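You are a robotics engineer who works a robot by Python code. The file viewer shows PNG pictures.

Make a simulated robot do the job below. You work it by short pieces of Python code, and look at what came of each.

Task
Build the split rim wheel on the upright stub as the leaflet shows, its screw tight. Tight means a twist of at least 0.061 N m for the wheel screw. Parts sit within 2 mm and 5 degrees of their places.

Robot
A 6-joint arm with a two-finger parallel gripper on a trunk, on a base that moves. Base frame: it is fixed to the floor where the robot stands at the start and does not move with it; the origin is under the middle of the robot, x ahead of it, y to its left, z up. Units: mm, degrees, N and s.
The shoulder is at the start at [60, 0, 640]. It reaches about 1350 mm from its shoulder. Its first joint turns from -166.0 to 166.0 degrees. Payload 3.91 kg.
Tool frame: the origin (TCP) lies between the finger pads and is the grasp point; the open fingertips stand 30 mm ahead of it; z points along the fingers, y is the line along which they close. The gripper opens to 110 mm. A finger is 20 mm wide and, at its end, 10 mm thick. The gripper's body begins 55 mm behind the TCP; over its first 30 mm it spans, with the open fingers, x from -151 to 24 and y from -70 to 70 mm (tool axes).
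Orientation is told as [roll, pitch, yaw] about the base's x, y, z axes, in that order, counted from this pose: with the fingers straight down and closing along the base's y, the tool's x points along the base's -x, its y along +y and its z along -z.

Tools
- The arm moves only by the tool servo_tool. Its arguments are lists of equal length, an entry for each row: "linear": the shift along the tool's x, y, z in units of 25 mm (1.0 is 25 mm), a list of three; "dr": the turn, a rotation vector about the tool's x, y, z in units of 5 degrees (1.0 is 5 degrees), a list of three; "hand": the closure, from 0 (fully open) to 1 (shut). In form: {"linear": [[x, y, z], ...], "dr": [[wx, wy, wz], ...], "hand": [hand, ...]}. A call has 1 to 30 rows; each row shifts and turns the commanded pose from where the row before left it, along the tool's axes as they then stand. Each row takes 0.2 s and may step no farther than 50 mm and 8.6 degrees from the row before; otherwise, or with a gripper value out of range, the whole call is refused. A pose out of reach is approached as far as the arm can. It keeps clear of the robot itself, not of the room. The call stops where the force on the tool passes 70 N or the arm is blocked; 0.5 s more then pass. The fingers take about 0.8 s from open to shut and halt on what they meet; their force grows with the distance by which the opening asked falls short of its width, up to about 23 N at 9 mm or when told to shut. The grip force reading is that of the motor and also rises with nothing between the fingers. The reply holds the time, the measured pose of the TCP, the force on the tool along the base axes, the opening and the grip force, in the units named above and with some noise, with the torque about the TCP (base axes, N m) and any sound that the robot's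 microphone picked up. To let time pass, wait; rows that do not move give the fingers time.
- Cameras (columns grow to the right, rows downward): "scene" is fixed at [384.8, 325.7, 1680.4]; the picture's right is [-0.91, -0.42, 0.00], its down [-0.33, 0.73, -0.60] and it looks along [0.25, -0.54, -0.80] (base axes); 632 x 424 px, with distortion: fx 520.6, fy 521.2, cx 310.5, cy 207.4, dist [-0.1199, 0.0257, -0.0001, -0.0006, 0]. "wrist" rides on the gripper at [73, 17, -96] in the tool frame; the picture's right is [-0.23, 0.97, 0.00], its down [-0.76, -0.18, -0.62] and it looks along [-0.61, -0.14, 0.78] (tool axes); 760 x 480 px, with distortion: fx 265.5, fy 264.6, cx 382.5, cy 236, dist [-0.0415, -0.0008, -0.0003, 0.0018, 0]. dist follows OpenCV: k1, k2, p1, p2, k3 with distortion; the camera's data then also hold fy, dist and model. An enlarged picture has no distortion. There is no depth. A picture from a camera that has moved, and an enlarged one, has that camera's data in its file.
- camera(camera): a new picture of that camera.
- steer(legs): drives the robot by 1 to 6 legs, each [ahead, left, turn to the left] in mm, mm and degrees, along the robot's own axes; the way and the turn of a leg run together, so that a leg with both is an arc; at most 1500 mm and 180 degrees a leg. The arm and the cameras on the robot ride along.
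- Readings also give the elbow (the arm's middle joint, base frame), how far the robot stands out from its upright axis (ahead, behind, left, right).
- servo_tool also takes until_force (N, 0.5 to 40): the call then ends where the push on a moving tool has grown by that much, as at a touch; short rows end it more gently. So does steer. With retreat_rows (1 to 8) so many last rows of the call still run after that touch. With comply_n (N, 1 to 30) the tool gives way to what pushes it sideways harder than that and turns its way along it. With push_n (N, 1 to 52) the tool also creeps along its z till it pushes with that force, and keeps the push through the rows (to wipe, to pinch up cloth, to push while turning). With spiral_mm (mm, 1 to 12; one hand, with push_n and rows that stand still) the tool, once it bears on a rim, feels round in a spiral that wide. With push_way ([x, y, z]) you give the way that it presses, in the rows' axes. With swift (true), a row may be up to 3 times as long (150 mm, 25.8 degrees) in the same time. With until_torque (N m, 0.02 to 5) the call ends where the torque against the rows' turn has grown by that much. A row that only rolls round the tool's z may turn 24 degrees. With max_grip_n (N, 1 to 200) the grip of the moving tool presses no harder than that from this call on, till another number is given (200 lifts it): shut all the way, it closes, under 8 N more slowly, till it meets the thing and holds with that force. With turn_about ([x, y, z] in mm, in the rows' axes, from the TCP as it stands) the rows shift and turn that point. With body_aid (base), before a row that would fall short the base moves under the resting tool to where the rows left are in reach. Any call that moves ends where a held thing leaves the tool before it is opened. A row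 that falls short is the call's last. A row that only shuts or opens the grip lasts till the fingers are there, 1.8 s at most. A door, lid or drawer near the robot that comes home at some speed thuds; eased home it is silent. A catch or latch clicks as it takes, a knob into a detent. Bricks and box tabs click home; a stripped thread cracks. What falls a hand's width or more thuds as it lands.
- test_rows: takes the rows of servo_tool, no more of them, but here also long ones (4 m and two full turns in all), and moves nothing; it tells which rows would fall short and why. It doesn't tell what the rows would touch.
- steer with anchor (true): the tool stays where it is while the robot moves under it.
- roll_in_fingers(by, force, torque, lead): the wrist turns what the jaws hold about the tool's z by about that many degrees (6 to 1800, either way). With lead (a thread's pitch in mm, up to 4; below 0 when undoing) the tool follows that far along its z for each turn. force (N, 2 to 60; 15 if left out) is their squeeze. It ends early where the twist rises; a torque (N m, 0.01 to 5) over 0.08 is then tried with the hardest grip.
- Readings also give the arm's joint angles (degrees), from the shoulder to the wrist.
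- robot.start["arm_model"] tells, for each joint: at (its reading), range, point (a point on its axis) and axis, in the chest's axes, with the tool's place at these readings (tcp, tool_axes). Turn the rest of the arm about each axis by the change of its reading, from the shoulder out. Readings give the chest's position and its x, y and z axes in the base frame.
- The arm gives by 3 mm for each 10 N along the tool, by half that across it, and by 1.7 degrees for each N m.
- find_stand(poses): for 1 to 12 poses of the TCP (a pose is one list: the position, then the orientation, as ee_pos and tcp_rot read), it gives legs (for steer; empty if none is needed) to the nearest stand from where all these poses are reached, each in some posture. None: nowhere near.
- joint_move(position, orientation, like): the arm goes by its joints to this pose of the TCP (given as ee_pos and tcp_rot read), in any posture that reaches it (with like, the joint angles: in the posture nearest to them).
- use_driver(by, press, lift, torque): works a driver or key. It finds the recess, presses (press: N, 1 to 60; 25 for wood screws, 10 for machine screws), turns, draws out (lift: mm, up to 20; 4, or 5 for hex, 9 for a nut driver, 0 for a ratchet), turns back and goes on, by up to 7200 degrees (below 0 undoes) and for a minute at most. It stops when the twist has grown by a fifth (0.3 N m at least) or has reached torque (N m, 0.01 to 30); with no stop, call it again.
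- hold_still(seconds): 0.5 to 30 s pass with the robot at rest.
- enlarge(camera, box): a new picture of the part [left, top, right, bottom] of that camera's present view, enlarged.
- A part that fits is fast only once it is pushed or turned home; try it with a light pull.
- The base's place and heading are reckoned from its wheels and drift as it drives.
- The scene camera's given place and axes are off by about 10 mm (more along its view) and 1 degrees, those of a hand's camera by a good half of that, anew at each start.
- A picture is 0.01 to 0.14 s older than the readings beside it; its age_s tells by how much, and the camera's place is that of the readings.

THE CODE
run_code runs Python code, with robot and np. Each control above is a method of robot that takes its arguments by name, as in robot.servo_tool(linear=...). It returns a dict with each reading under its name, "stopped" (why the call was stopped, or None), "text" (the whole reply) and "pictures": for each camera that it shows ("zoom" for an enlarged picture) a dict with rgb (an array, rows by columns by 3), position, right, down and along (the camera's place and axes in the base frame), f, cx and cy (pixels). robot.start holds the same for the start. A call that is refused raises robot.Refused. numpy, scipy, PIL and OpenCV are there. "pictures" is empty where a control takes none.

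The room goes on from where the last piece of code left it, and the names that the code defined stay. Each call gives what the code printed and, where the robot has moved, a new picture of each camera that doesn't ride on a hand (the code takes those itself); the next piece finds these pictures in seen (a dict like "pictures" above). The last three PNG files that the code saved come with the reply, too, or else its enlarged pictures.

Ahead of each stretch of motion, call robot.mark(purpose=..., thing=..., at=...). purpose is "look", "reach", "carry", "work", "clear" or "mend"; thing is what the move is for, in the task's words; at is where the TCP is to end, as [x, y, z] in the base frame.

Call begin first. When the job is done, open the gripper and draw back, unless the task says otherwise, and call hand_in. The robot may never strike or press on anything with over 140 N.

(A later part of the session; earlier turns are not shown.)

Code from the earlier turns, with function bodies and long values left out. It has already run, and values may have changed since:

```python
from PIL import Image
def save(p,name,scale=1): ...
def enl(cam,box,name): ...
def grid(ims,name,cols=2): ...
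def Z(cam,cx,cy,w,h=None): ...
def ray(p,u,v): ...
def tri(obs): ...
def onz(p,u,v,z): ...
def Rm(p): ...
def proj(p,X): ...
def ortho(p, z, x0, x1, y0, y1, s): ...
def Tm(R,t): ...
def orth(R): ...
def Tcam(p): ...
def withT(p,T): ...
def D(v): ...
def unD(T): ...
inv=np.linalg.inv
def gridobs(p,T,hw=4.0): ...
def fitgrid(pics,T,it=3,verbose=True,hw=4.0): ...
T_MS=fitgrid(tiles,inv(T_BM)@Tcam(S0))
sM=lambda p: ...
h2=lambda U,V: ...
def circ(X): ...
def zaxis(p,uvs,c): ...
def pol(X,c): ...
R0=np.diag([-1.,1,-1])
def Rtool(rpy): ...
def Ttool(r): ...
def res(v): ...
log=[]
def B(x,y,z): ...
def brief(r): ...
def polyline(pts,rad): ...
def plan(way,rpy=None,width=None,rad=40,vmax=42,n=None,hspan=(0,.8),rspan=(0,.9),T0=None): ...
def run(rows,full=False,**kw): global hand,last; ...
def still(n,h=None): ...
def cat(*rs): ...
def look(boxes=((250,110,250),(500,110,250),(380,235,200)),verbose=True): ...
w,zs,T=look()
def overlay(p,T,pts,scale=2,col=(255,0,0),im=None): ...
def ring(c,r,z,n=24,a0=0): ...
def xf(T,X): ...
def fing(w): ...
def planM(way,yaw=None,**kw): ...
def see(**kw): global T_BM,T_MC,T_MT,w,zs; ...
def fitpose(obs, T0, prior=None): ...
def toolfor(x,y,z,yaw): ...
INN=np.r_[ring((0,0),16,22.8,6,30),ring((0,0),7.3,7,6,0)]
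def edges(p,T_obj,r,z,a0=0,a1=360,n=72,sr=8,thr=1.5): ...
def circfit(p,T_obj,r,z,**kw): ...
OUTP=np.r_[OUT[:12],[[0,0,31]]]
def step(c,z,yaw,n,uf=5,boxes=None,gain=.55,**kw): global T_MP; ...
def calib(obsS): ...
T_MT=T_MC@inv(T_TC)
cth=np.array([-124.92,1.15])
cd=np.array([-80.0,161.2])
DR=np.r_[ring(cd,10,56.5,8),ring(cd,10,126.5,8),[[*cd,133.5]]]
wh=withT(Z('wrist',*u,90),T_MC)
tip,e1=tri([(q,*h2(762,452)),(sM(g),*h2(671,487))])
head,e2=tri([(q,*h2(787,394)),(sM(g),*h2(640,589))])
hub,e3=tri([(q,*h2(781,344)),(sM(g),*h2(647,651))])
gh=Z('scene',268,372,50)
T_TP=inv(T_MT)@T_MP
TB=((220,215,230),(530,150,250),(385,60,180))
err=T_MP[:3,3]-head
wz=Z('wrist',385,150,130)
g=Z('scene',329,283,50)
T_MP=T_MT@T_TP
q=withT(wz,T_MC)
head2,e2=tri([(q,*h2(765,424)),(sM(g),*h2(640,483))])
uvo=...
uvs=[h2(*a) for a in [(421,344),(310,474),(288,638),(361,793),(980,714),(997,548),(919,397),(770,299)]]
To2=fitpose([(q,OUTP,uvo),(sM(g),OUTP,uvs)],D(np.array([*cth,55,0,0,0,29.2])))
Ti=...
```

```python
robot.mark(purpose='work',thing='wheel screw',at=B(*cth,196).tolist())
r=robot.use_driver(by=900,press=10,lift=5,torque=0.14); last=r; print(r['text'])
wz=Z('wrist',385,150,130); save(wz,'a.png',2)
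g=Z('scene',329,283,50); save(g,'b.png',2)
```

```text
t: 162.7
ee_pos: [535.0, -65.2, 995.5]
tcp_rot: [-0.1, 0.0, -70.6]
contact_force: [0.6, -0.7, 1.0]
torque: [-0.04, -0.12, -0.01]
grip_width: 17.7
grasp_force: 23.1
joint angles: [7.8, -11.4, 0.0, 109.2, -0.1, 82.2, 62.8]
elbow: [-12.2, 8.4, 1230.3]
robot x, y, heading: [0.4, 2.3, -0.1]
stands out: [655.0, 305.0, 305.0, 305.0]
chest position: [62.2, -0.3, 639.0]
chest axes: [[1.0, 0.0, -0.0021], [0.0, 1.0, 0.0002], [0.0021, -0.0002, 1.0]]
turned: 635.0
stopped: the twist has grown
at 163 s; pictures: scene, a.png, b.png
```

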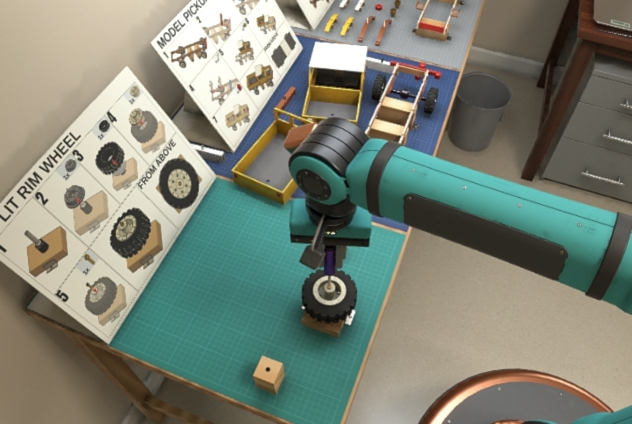

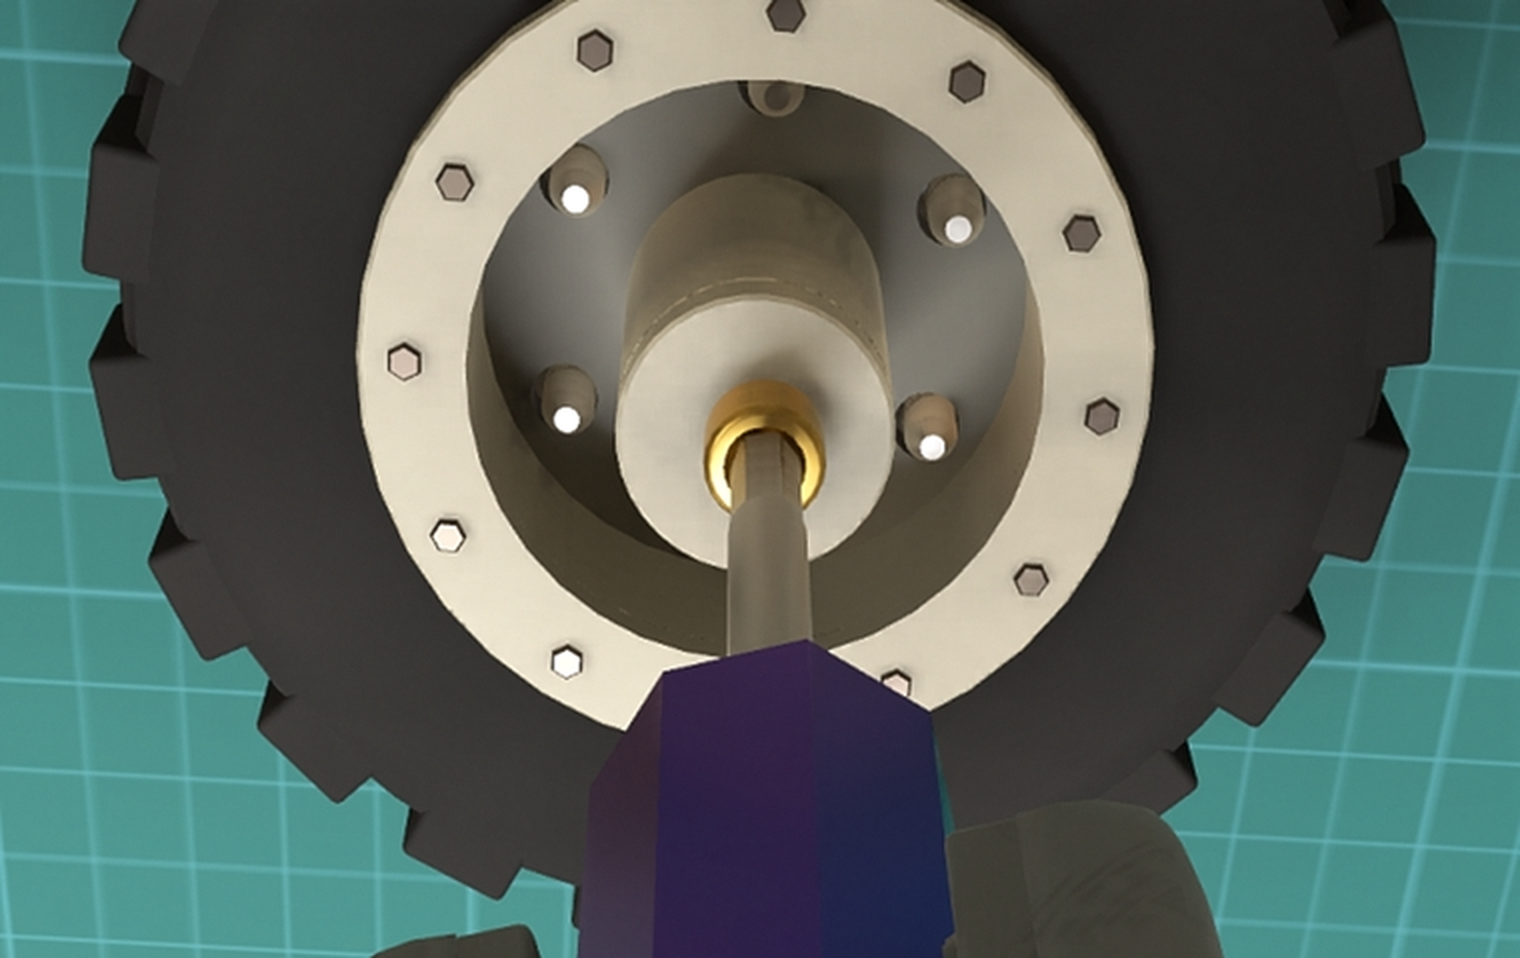

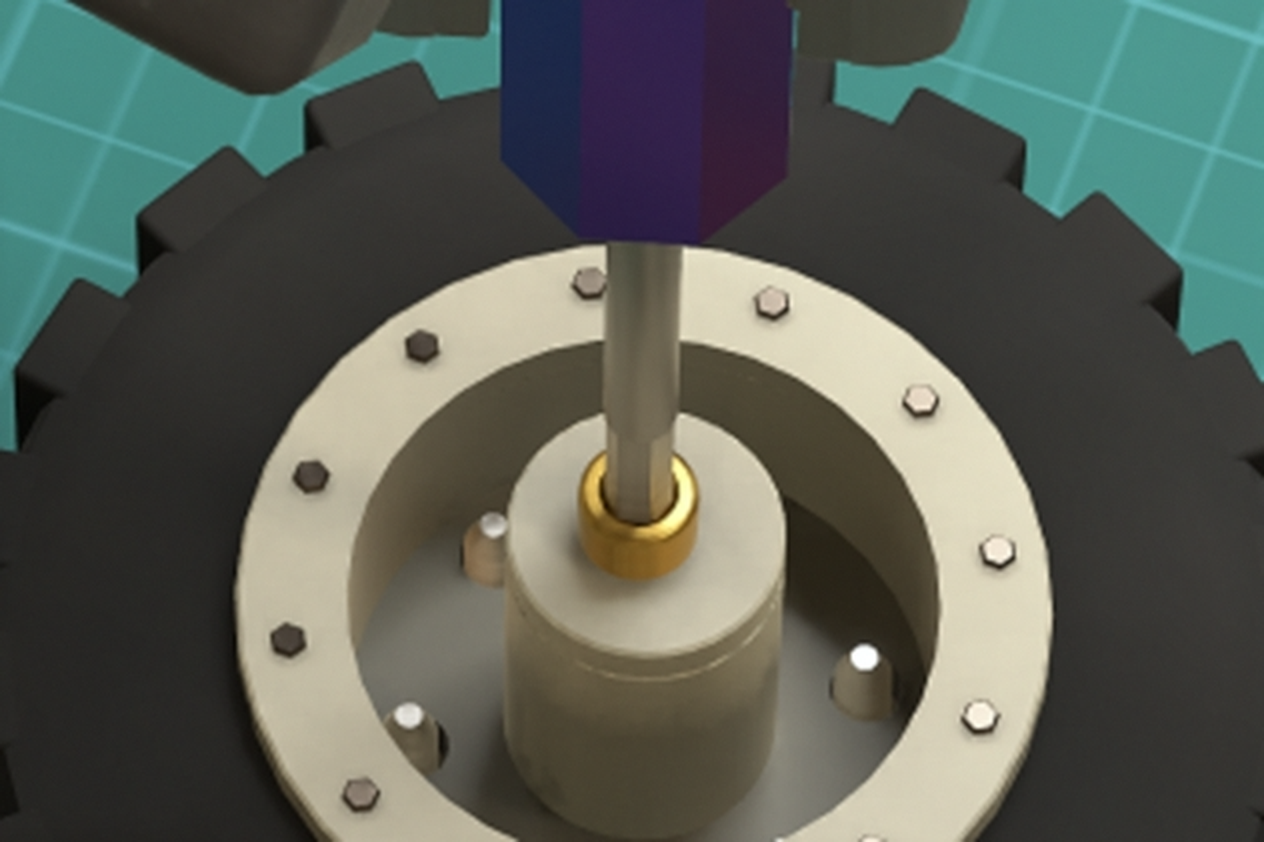

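```python
robot.mark(purpose='work',thing='wheel screw',at=list(last['ee_pos']))
n=12
r=run(dict(linear=[[0,0,.5/25]]+[[0,0,0]]*(n-1),dr=[[0,0,1.5/5]]*n,hand=[1.0]*n),until_torque=0.12,full=True)
r2=robot.hold_still(seconds=0.5); print(r2['text']); last=r2
g=Z('scene',329,283,50); save(g,'b.png',2)
```

```text
t: 163.9
ee_pos: [535.4, -65.3, 995.5]
tcp_rot: [-0.4, 0.0, -74.1]
contact_force: [0.9, 0.0, 0.2]
torque: [-0.08, -0.06, 0.03]
grip_width: 17.7
grasp_force: 23.1
joint angles: [7.8, -11.3, 0.0, 109.1, -0.1, 82.4, 66.3]
elbow: [-11.3, 12.2, 1230.5]
joints allow a turn about the tool's z of: [100.0, -230.0]
robot x, y, heading: [0.4, 2.3, -0.1]
stands out: [648.0, 305.0, 305.0, 305.0]
chest position: [62.2, -0.3, 639.0]
chest axes: [[1.0, 0.0, -0.0021], [0.0, 1.0, 0.0002], [0.0021, -0.0002, 1.0]]
stopped in row 5: the torque grew by the amount asked; the commanded pose is now the measured one
t: 164.4
ee_pos: [535.4, -65.3, 995.5]
tcp_rot: [-0.4, 0.0, -74.1]
contact_force: [1.2, -1.0, 1.5]
mean force: [0.47, -0.95, 0.54]
torque: [-0.1, -0.08, 0.03]
grip_width: 17.7
grasp_force: 23.1
joint angles: [7.8, -11.3, 0.0, 109.1, -0.1, 82.4, 66.3]
elbow: [-11.3, 12.2, 1230.5]
robot x, y, heading: [0.4, 2.3, -0.1]
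stands out: [648.0, 305.0, 305.0, 305.0]
chest position: [62.3, -0.3, 638.9]
chest axes: [[1.0, 0.0, -0.0021], [0.0, 1.0, 0.0002], [0.0021, -0.0002, 1.0]]
at 164 s; pictures: scene, b.png
```

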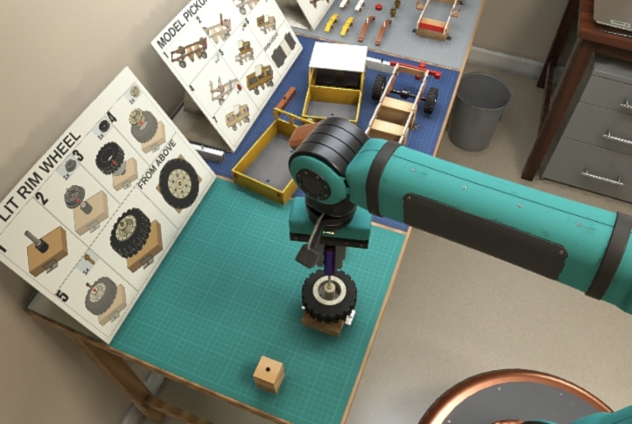

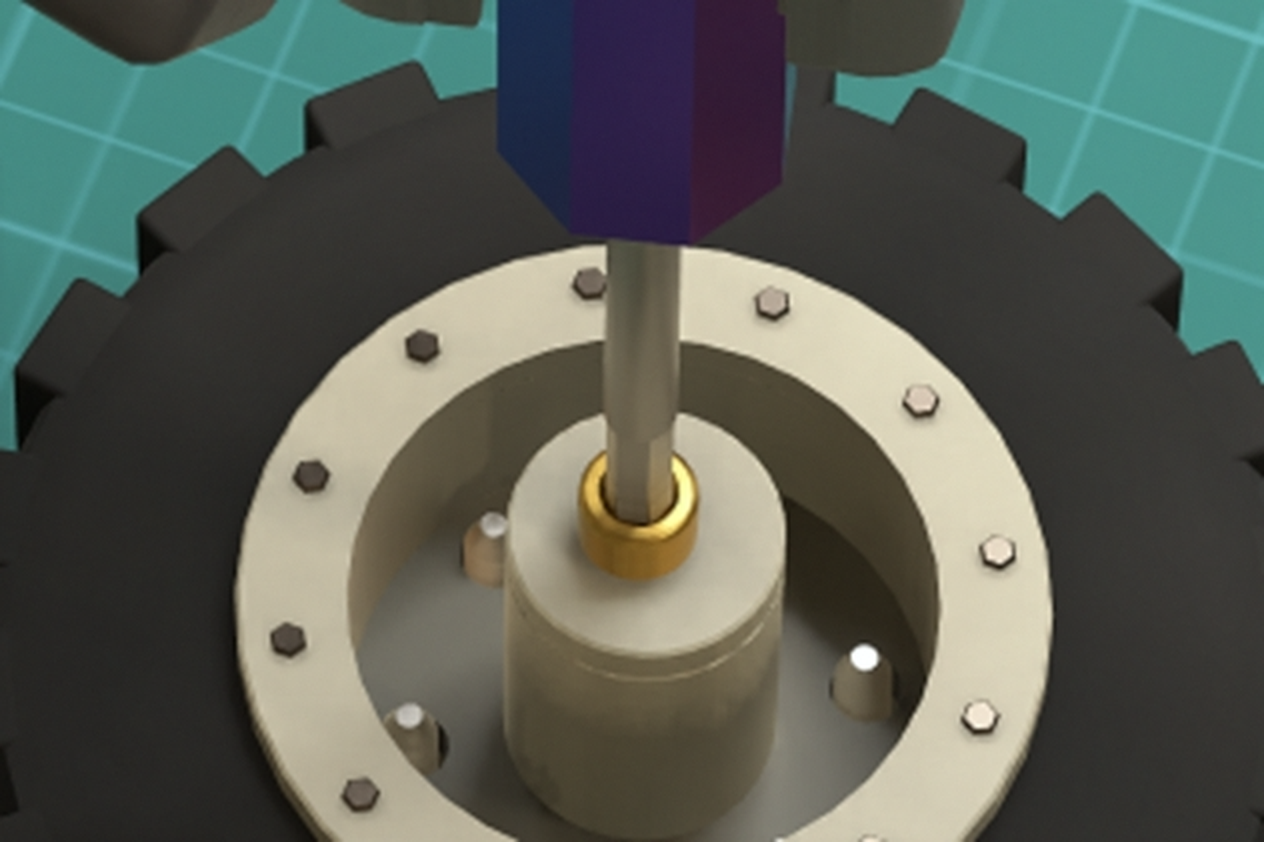

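```python
see(boxes=((220,215,230),(530,150,250),(385,60,180),(250,90,200))); print('tip',unD(T_MT@T_TP))
chole=np.array([-79.8,161.1])
pos,rpy=toolfor(*chole,61,-22.5); p0=T_MT[:3,3].copy()
robot.mark(purpose='carry',thing='hex driver',at=B(*chole,112.5).tolist())
r=run(planM([[p0[0],p0[1],235],[pos[0],pos[1],228],pos],yaw=rpy,rad=[(25,60),(70,45)],n=15,rspan=(.2,.88)))
see(boxes=TB); T_MP=T_MT@T_TP; print('tip',unD(T_MP))
wz=Z('wrist',385,150,130)
Image.fromarray(overlay(wz,T_MC,np.r_[xf(T_MP,ring((0,0),2.2,0,6)),ring(chole,3.9,55.7,12)])).save('a.png')
u=proj(withT(w,T_MC),[*cth,88]); ws=Z('wrist',*u,80); save(ws,'b.png',2)
```

```text
B<-M here [659.08 -61.1  798.99  -0.     0.13   2.7 ] tool in M [-124.17    1.63  196.23   -0.25    0.16  -76.8 ] by readings [-123.65    1.27  195.33   -0.34    0.27  -76.81]
tip [-124.86    1.35   88.59   -0.25    0.16  -76.8 ]
t 167.8 pos [570.7, 97.0, 969.1] rot [0.3, 0.2, -20.0] F [1.0, 0.7, -0.7] T [-0.03, 0.0, 0.01] w 17.7 g 23.4 STOP: None
B<-M here [658.17 -60.73 798.64   0.06   0.11   2.65] tool in M [-80.4  161.79 170.13   0.29   0.02 -22.65] by readings [-81.24 162.08 169.83   0.34   0.14 -22.71]
tip [-80.35 162.11  62.49   0.29   0.02 -22.65]
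at 168 s; pictures: scene, a.png, b.png
```

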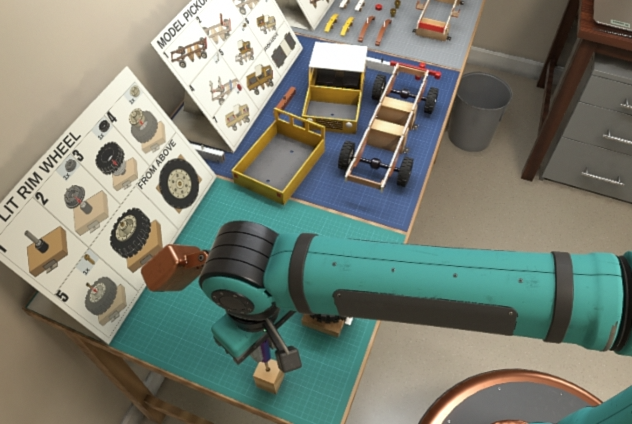

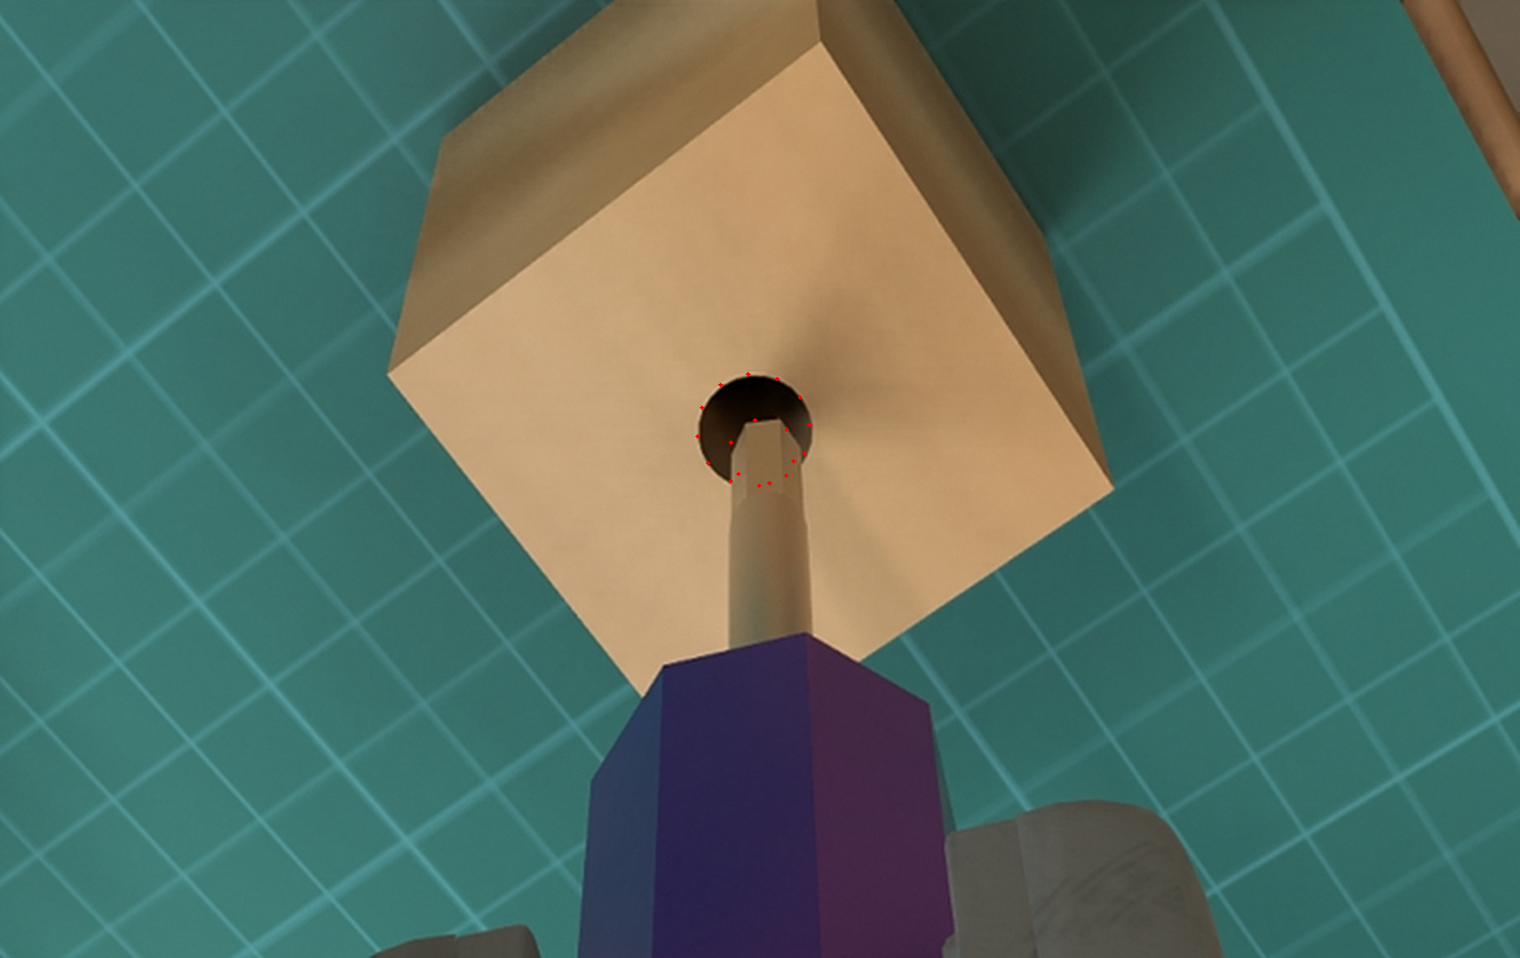

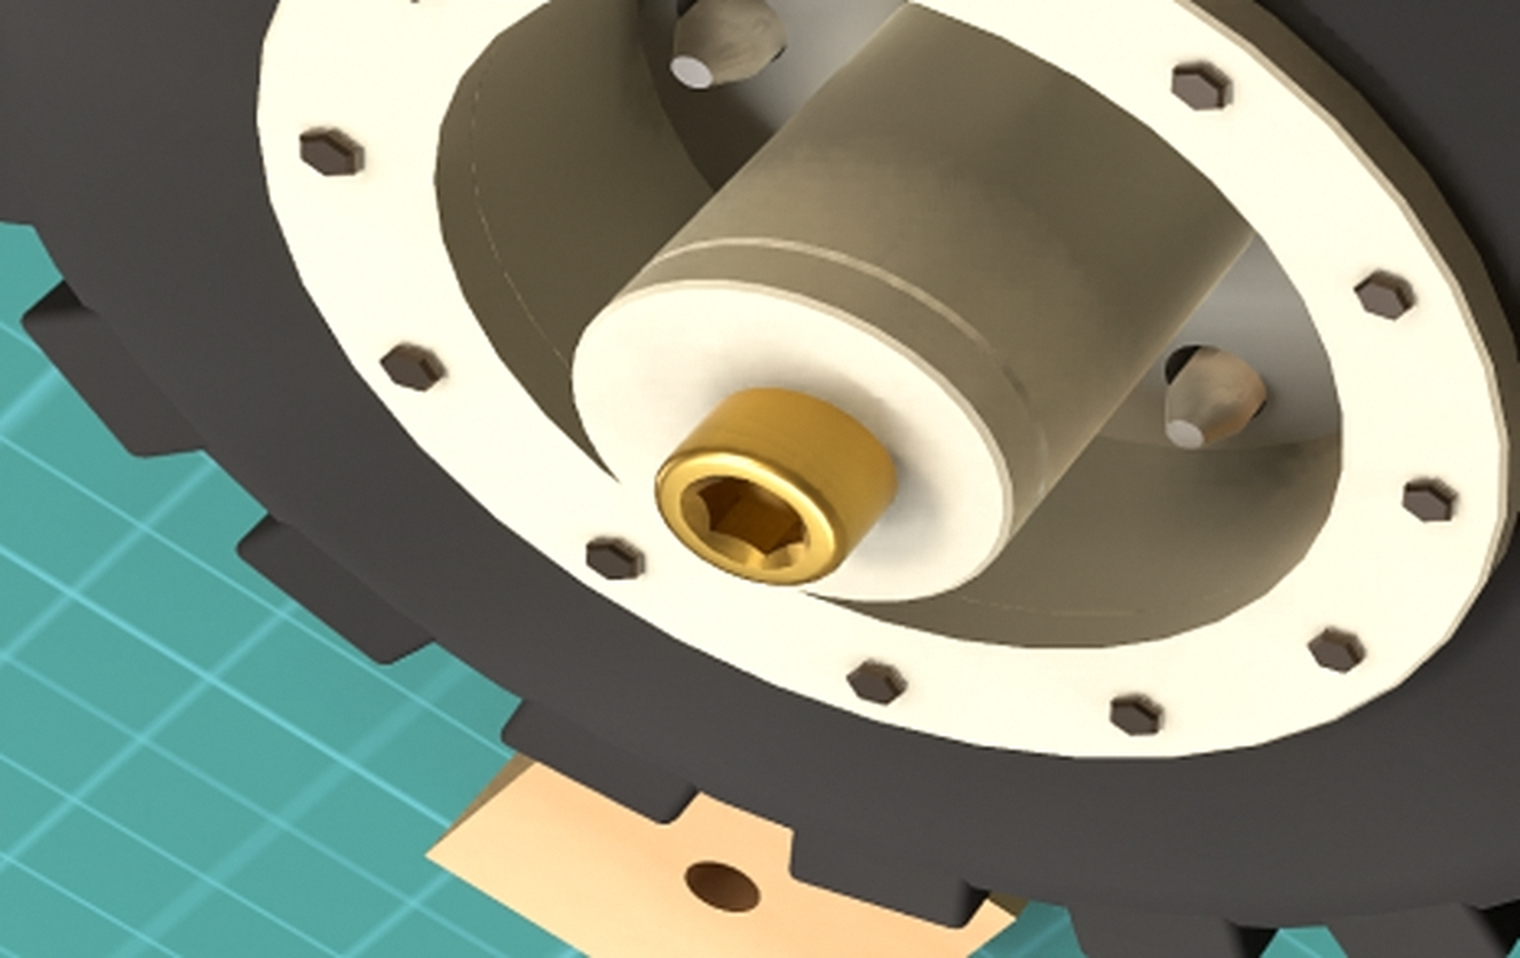

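```python
ws_f=withT(ws,T_MC)
r=step(chole+[0,-.1],3.5,-22.5,12,gain=.75,uf=4,full=True)
wz=Z('wrist',385,215,260); Image.fromarray(overlay(wz,T_MC,DR)).save('a.png')
```

```text
t: 171.3
ee_pos: [571.3, 95.5, 912.3]
tcp_rot: [0.3, 0.2, -19.5]
contact_force: [0.4, 0.8, 1.5]
torque: [-0.01, 0.02, 0.0]
grip_width: 17.7
grasp_force: 22.7
joint angles: [-10.4, -6.4, 0.0, 113.2, 0.3, 73.0, 29.7]
elbow: [41.0, -4.7, 1233.0]
joints allow a turn about the tool's z of: [140.0, -200.0]
robot x, y, heading: [0.4, 2.3, -0.1]
stands out: [740.0, 305.0, 305.0, 305.0]
chest position: [62.4, 0.0, 638.9]
chest axes: [[1.0, 0.0, -0.0024], [0.0, 1.0, -0.0003], [0.0024, 0.0003, 1.0]]
stopped in row 12: the force on the tool changed by as much as was asked; the commanded pose now lies on the row's line, as far along as the tool got
B<-M here [659.12 -60.25 798.78   0.07   0.03   2.67] tool in M [-80.55 159.8  113.28   0.27   0.09 -22.17] by readings [-79.87 160.26 113.33   0.33   0.14 -22.21]
PART [-80.65 160.11   5.64   0.27   0.09 -22.17]
at 171 s; pictures: scene, a.png
```

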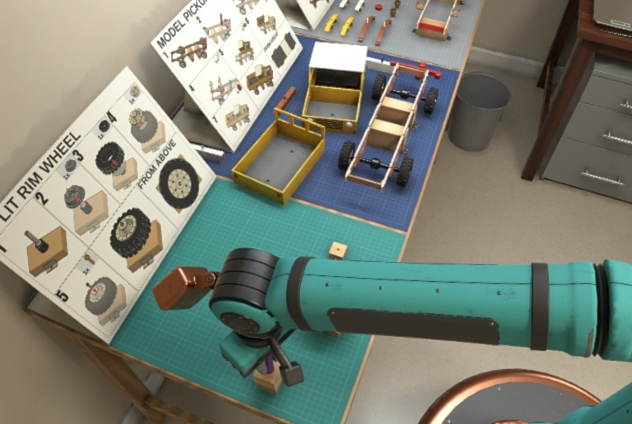

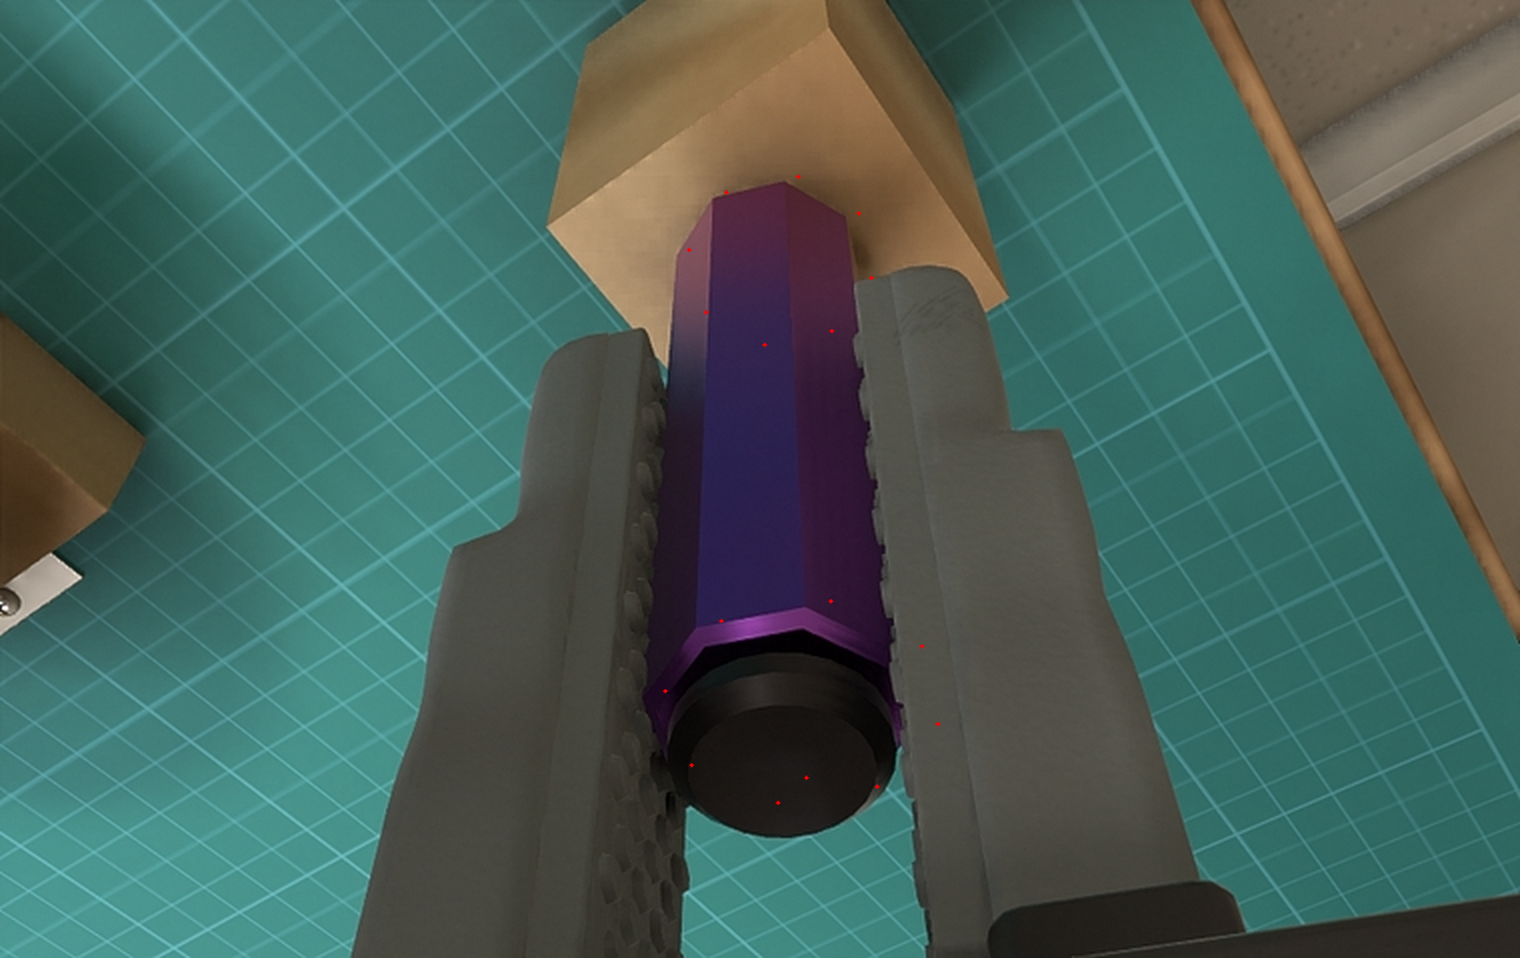

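```python
p0=T_MT[:3,3].copy()
robot.mark(purpose='clear',thing='hex driver',at=B(p0[0],p0[1],305).tolist())
r=run(still(1,1-45/110))
r=run(planM([[p0[0],p0[1],305]],width=110,n=8))
see(boxes=TB)
g=Z('scene',329,292,80); u=proj(withT(w,T_MC),[*cth,75]); wz=Z('wrist',*u,150)
ideal=np.r_[ring(cth,24.6,55+21.46,12,0),ring(cth,16,63.2,6,30),[[*cth,91]]]
Image.fromarray(overlay(g,T_MS,ideal)).save('a.png'); Image.fromarray(overlay(wz,T_MC,ideal)).save('b.png'); save(w,'c.png')
print([l for t in log for l in t.split('\n') if 'sound' in l or 'heard' in l])
```

```text
t 171.8 pos [571.0, 95.1, 912.6] rot [0.2, 0.3, -19.5] F [0.0, -0.6, -0.5] T [0.03, 0.01, 0.0] w 44.6 g 0.1 STOP: None
t 173.8 pos [573.1, 97.0, 1104.9] rot [-0.1, -0.2, -19.4] F [-0.3, 0.7, -0.4] T [0.0, 0.0, 0.01] w 109.7 g 0.1 STOP: None
B<-M here [659.85 -61.2  799.7   -0.02   0.03   2.76] tool in M [-79.18 162.12 305.2   -0.12  -0.2  -22.16] by readings [-78.68 161.21 305.88  -0.14  -0.18 -22.11]
[]
at 174 s; pictures: scene, a.png, b.png, c.png
```

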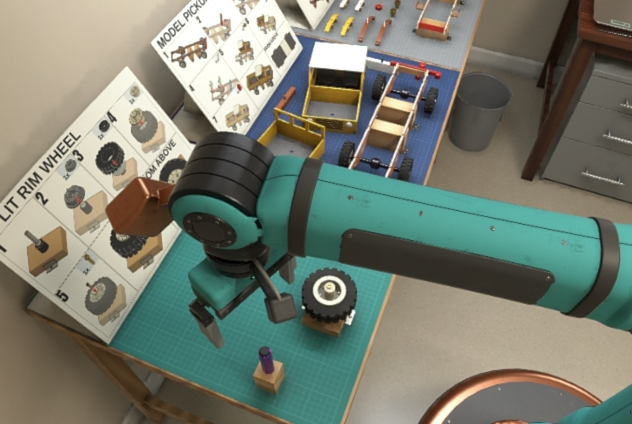

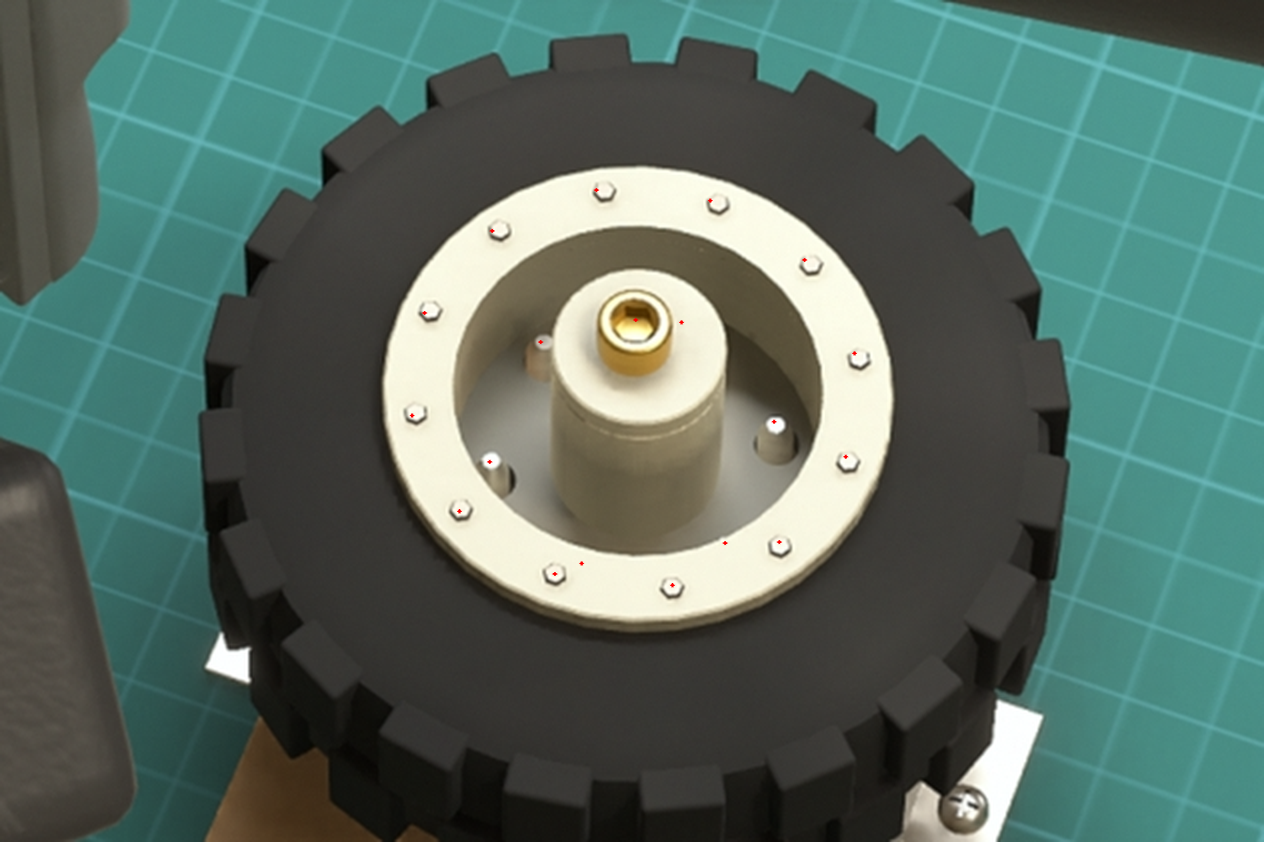

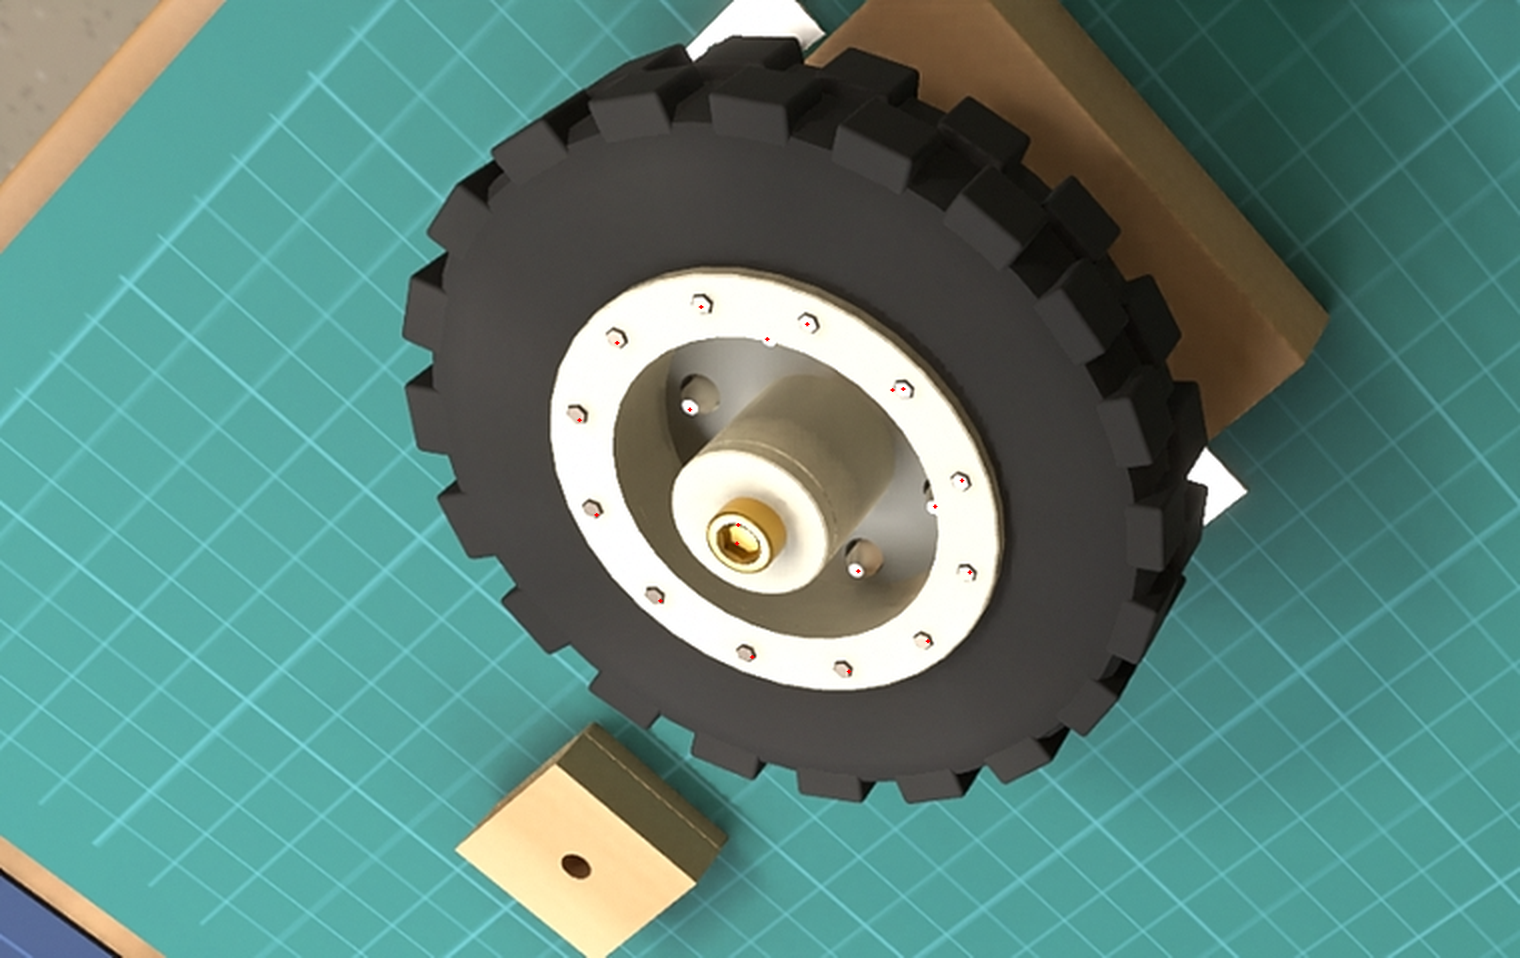

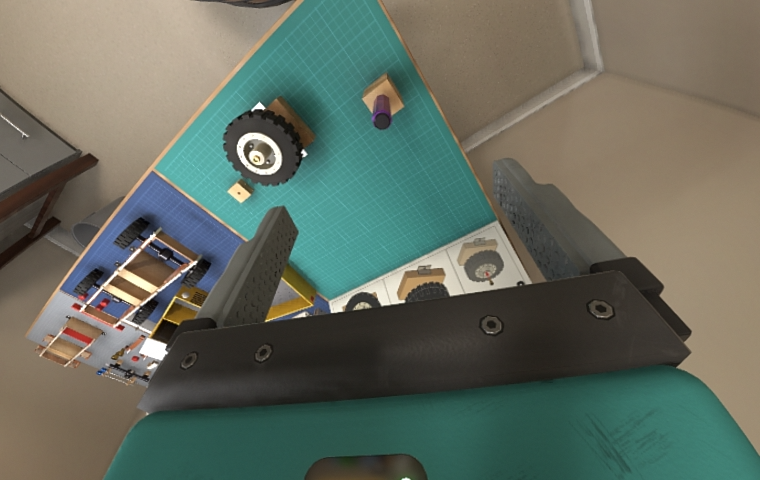

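Request:
hand_in()

```text
Handed in.
```

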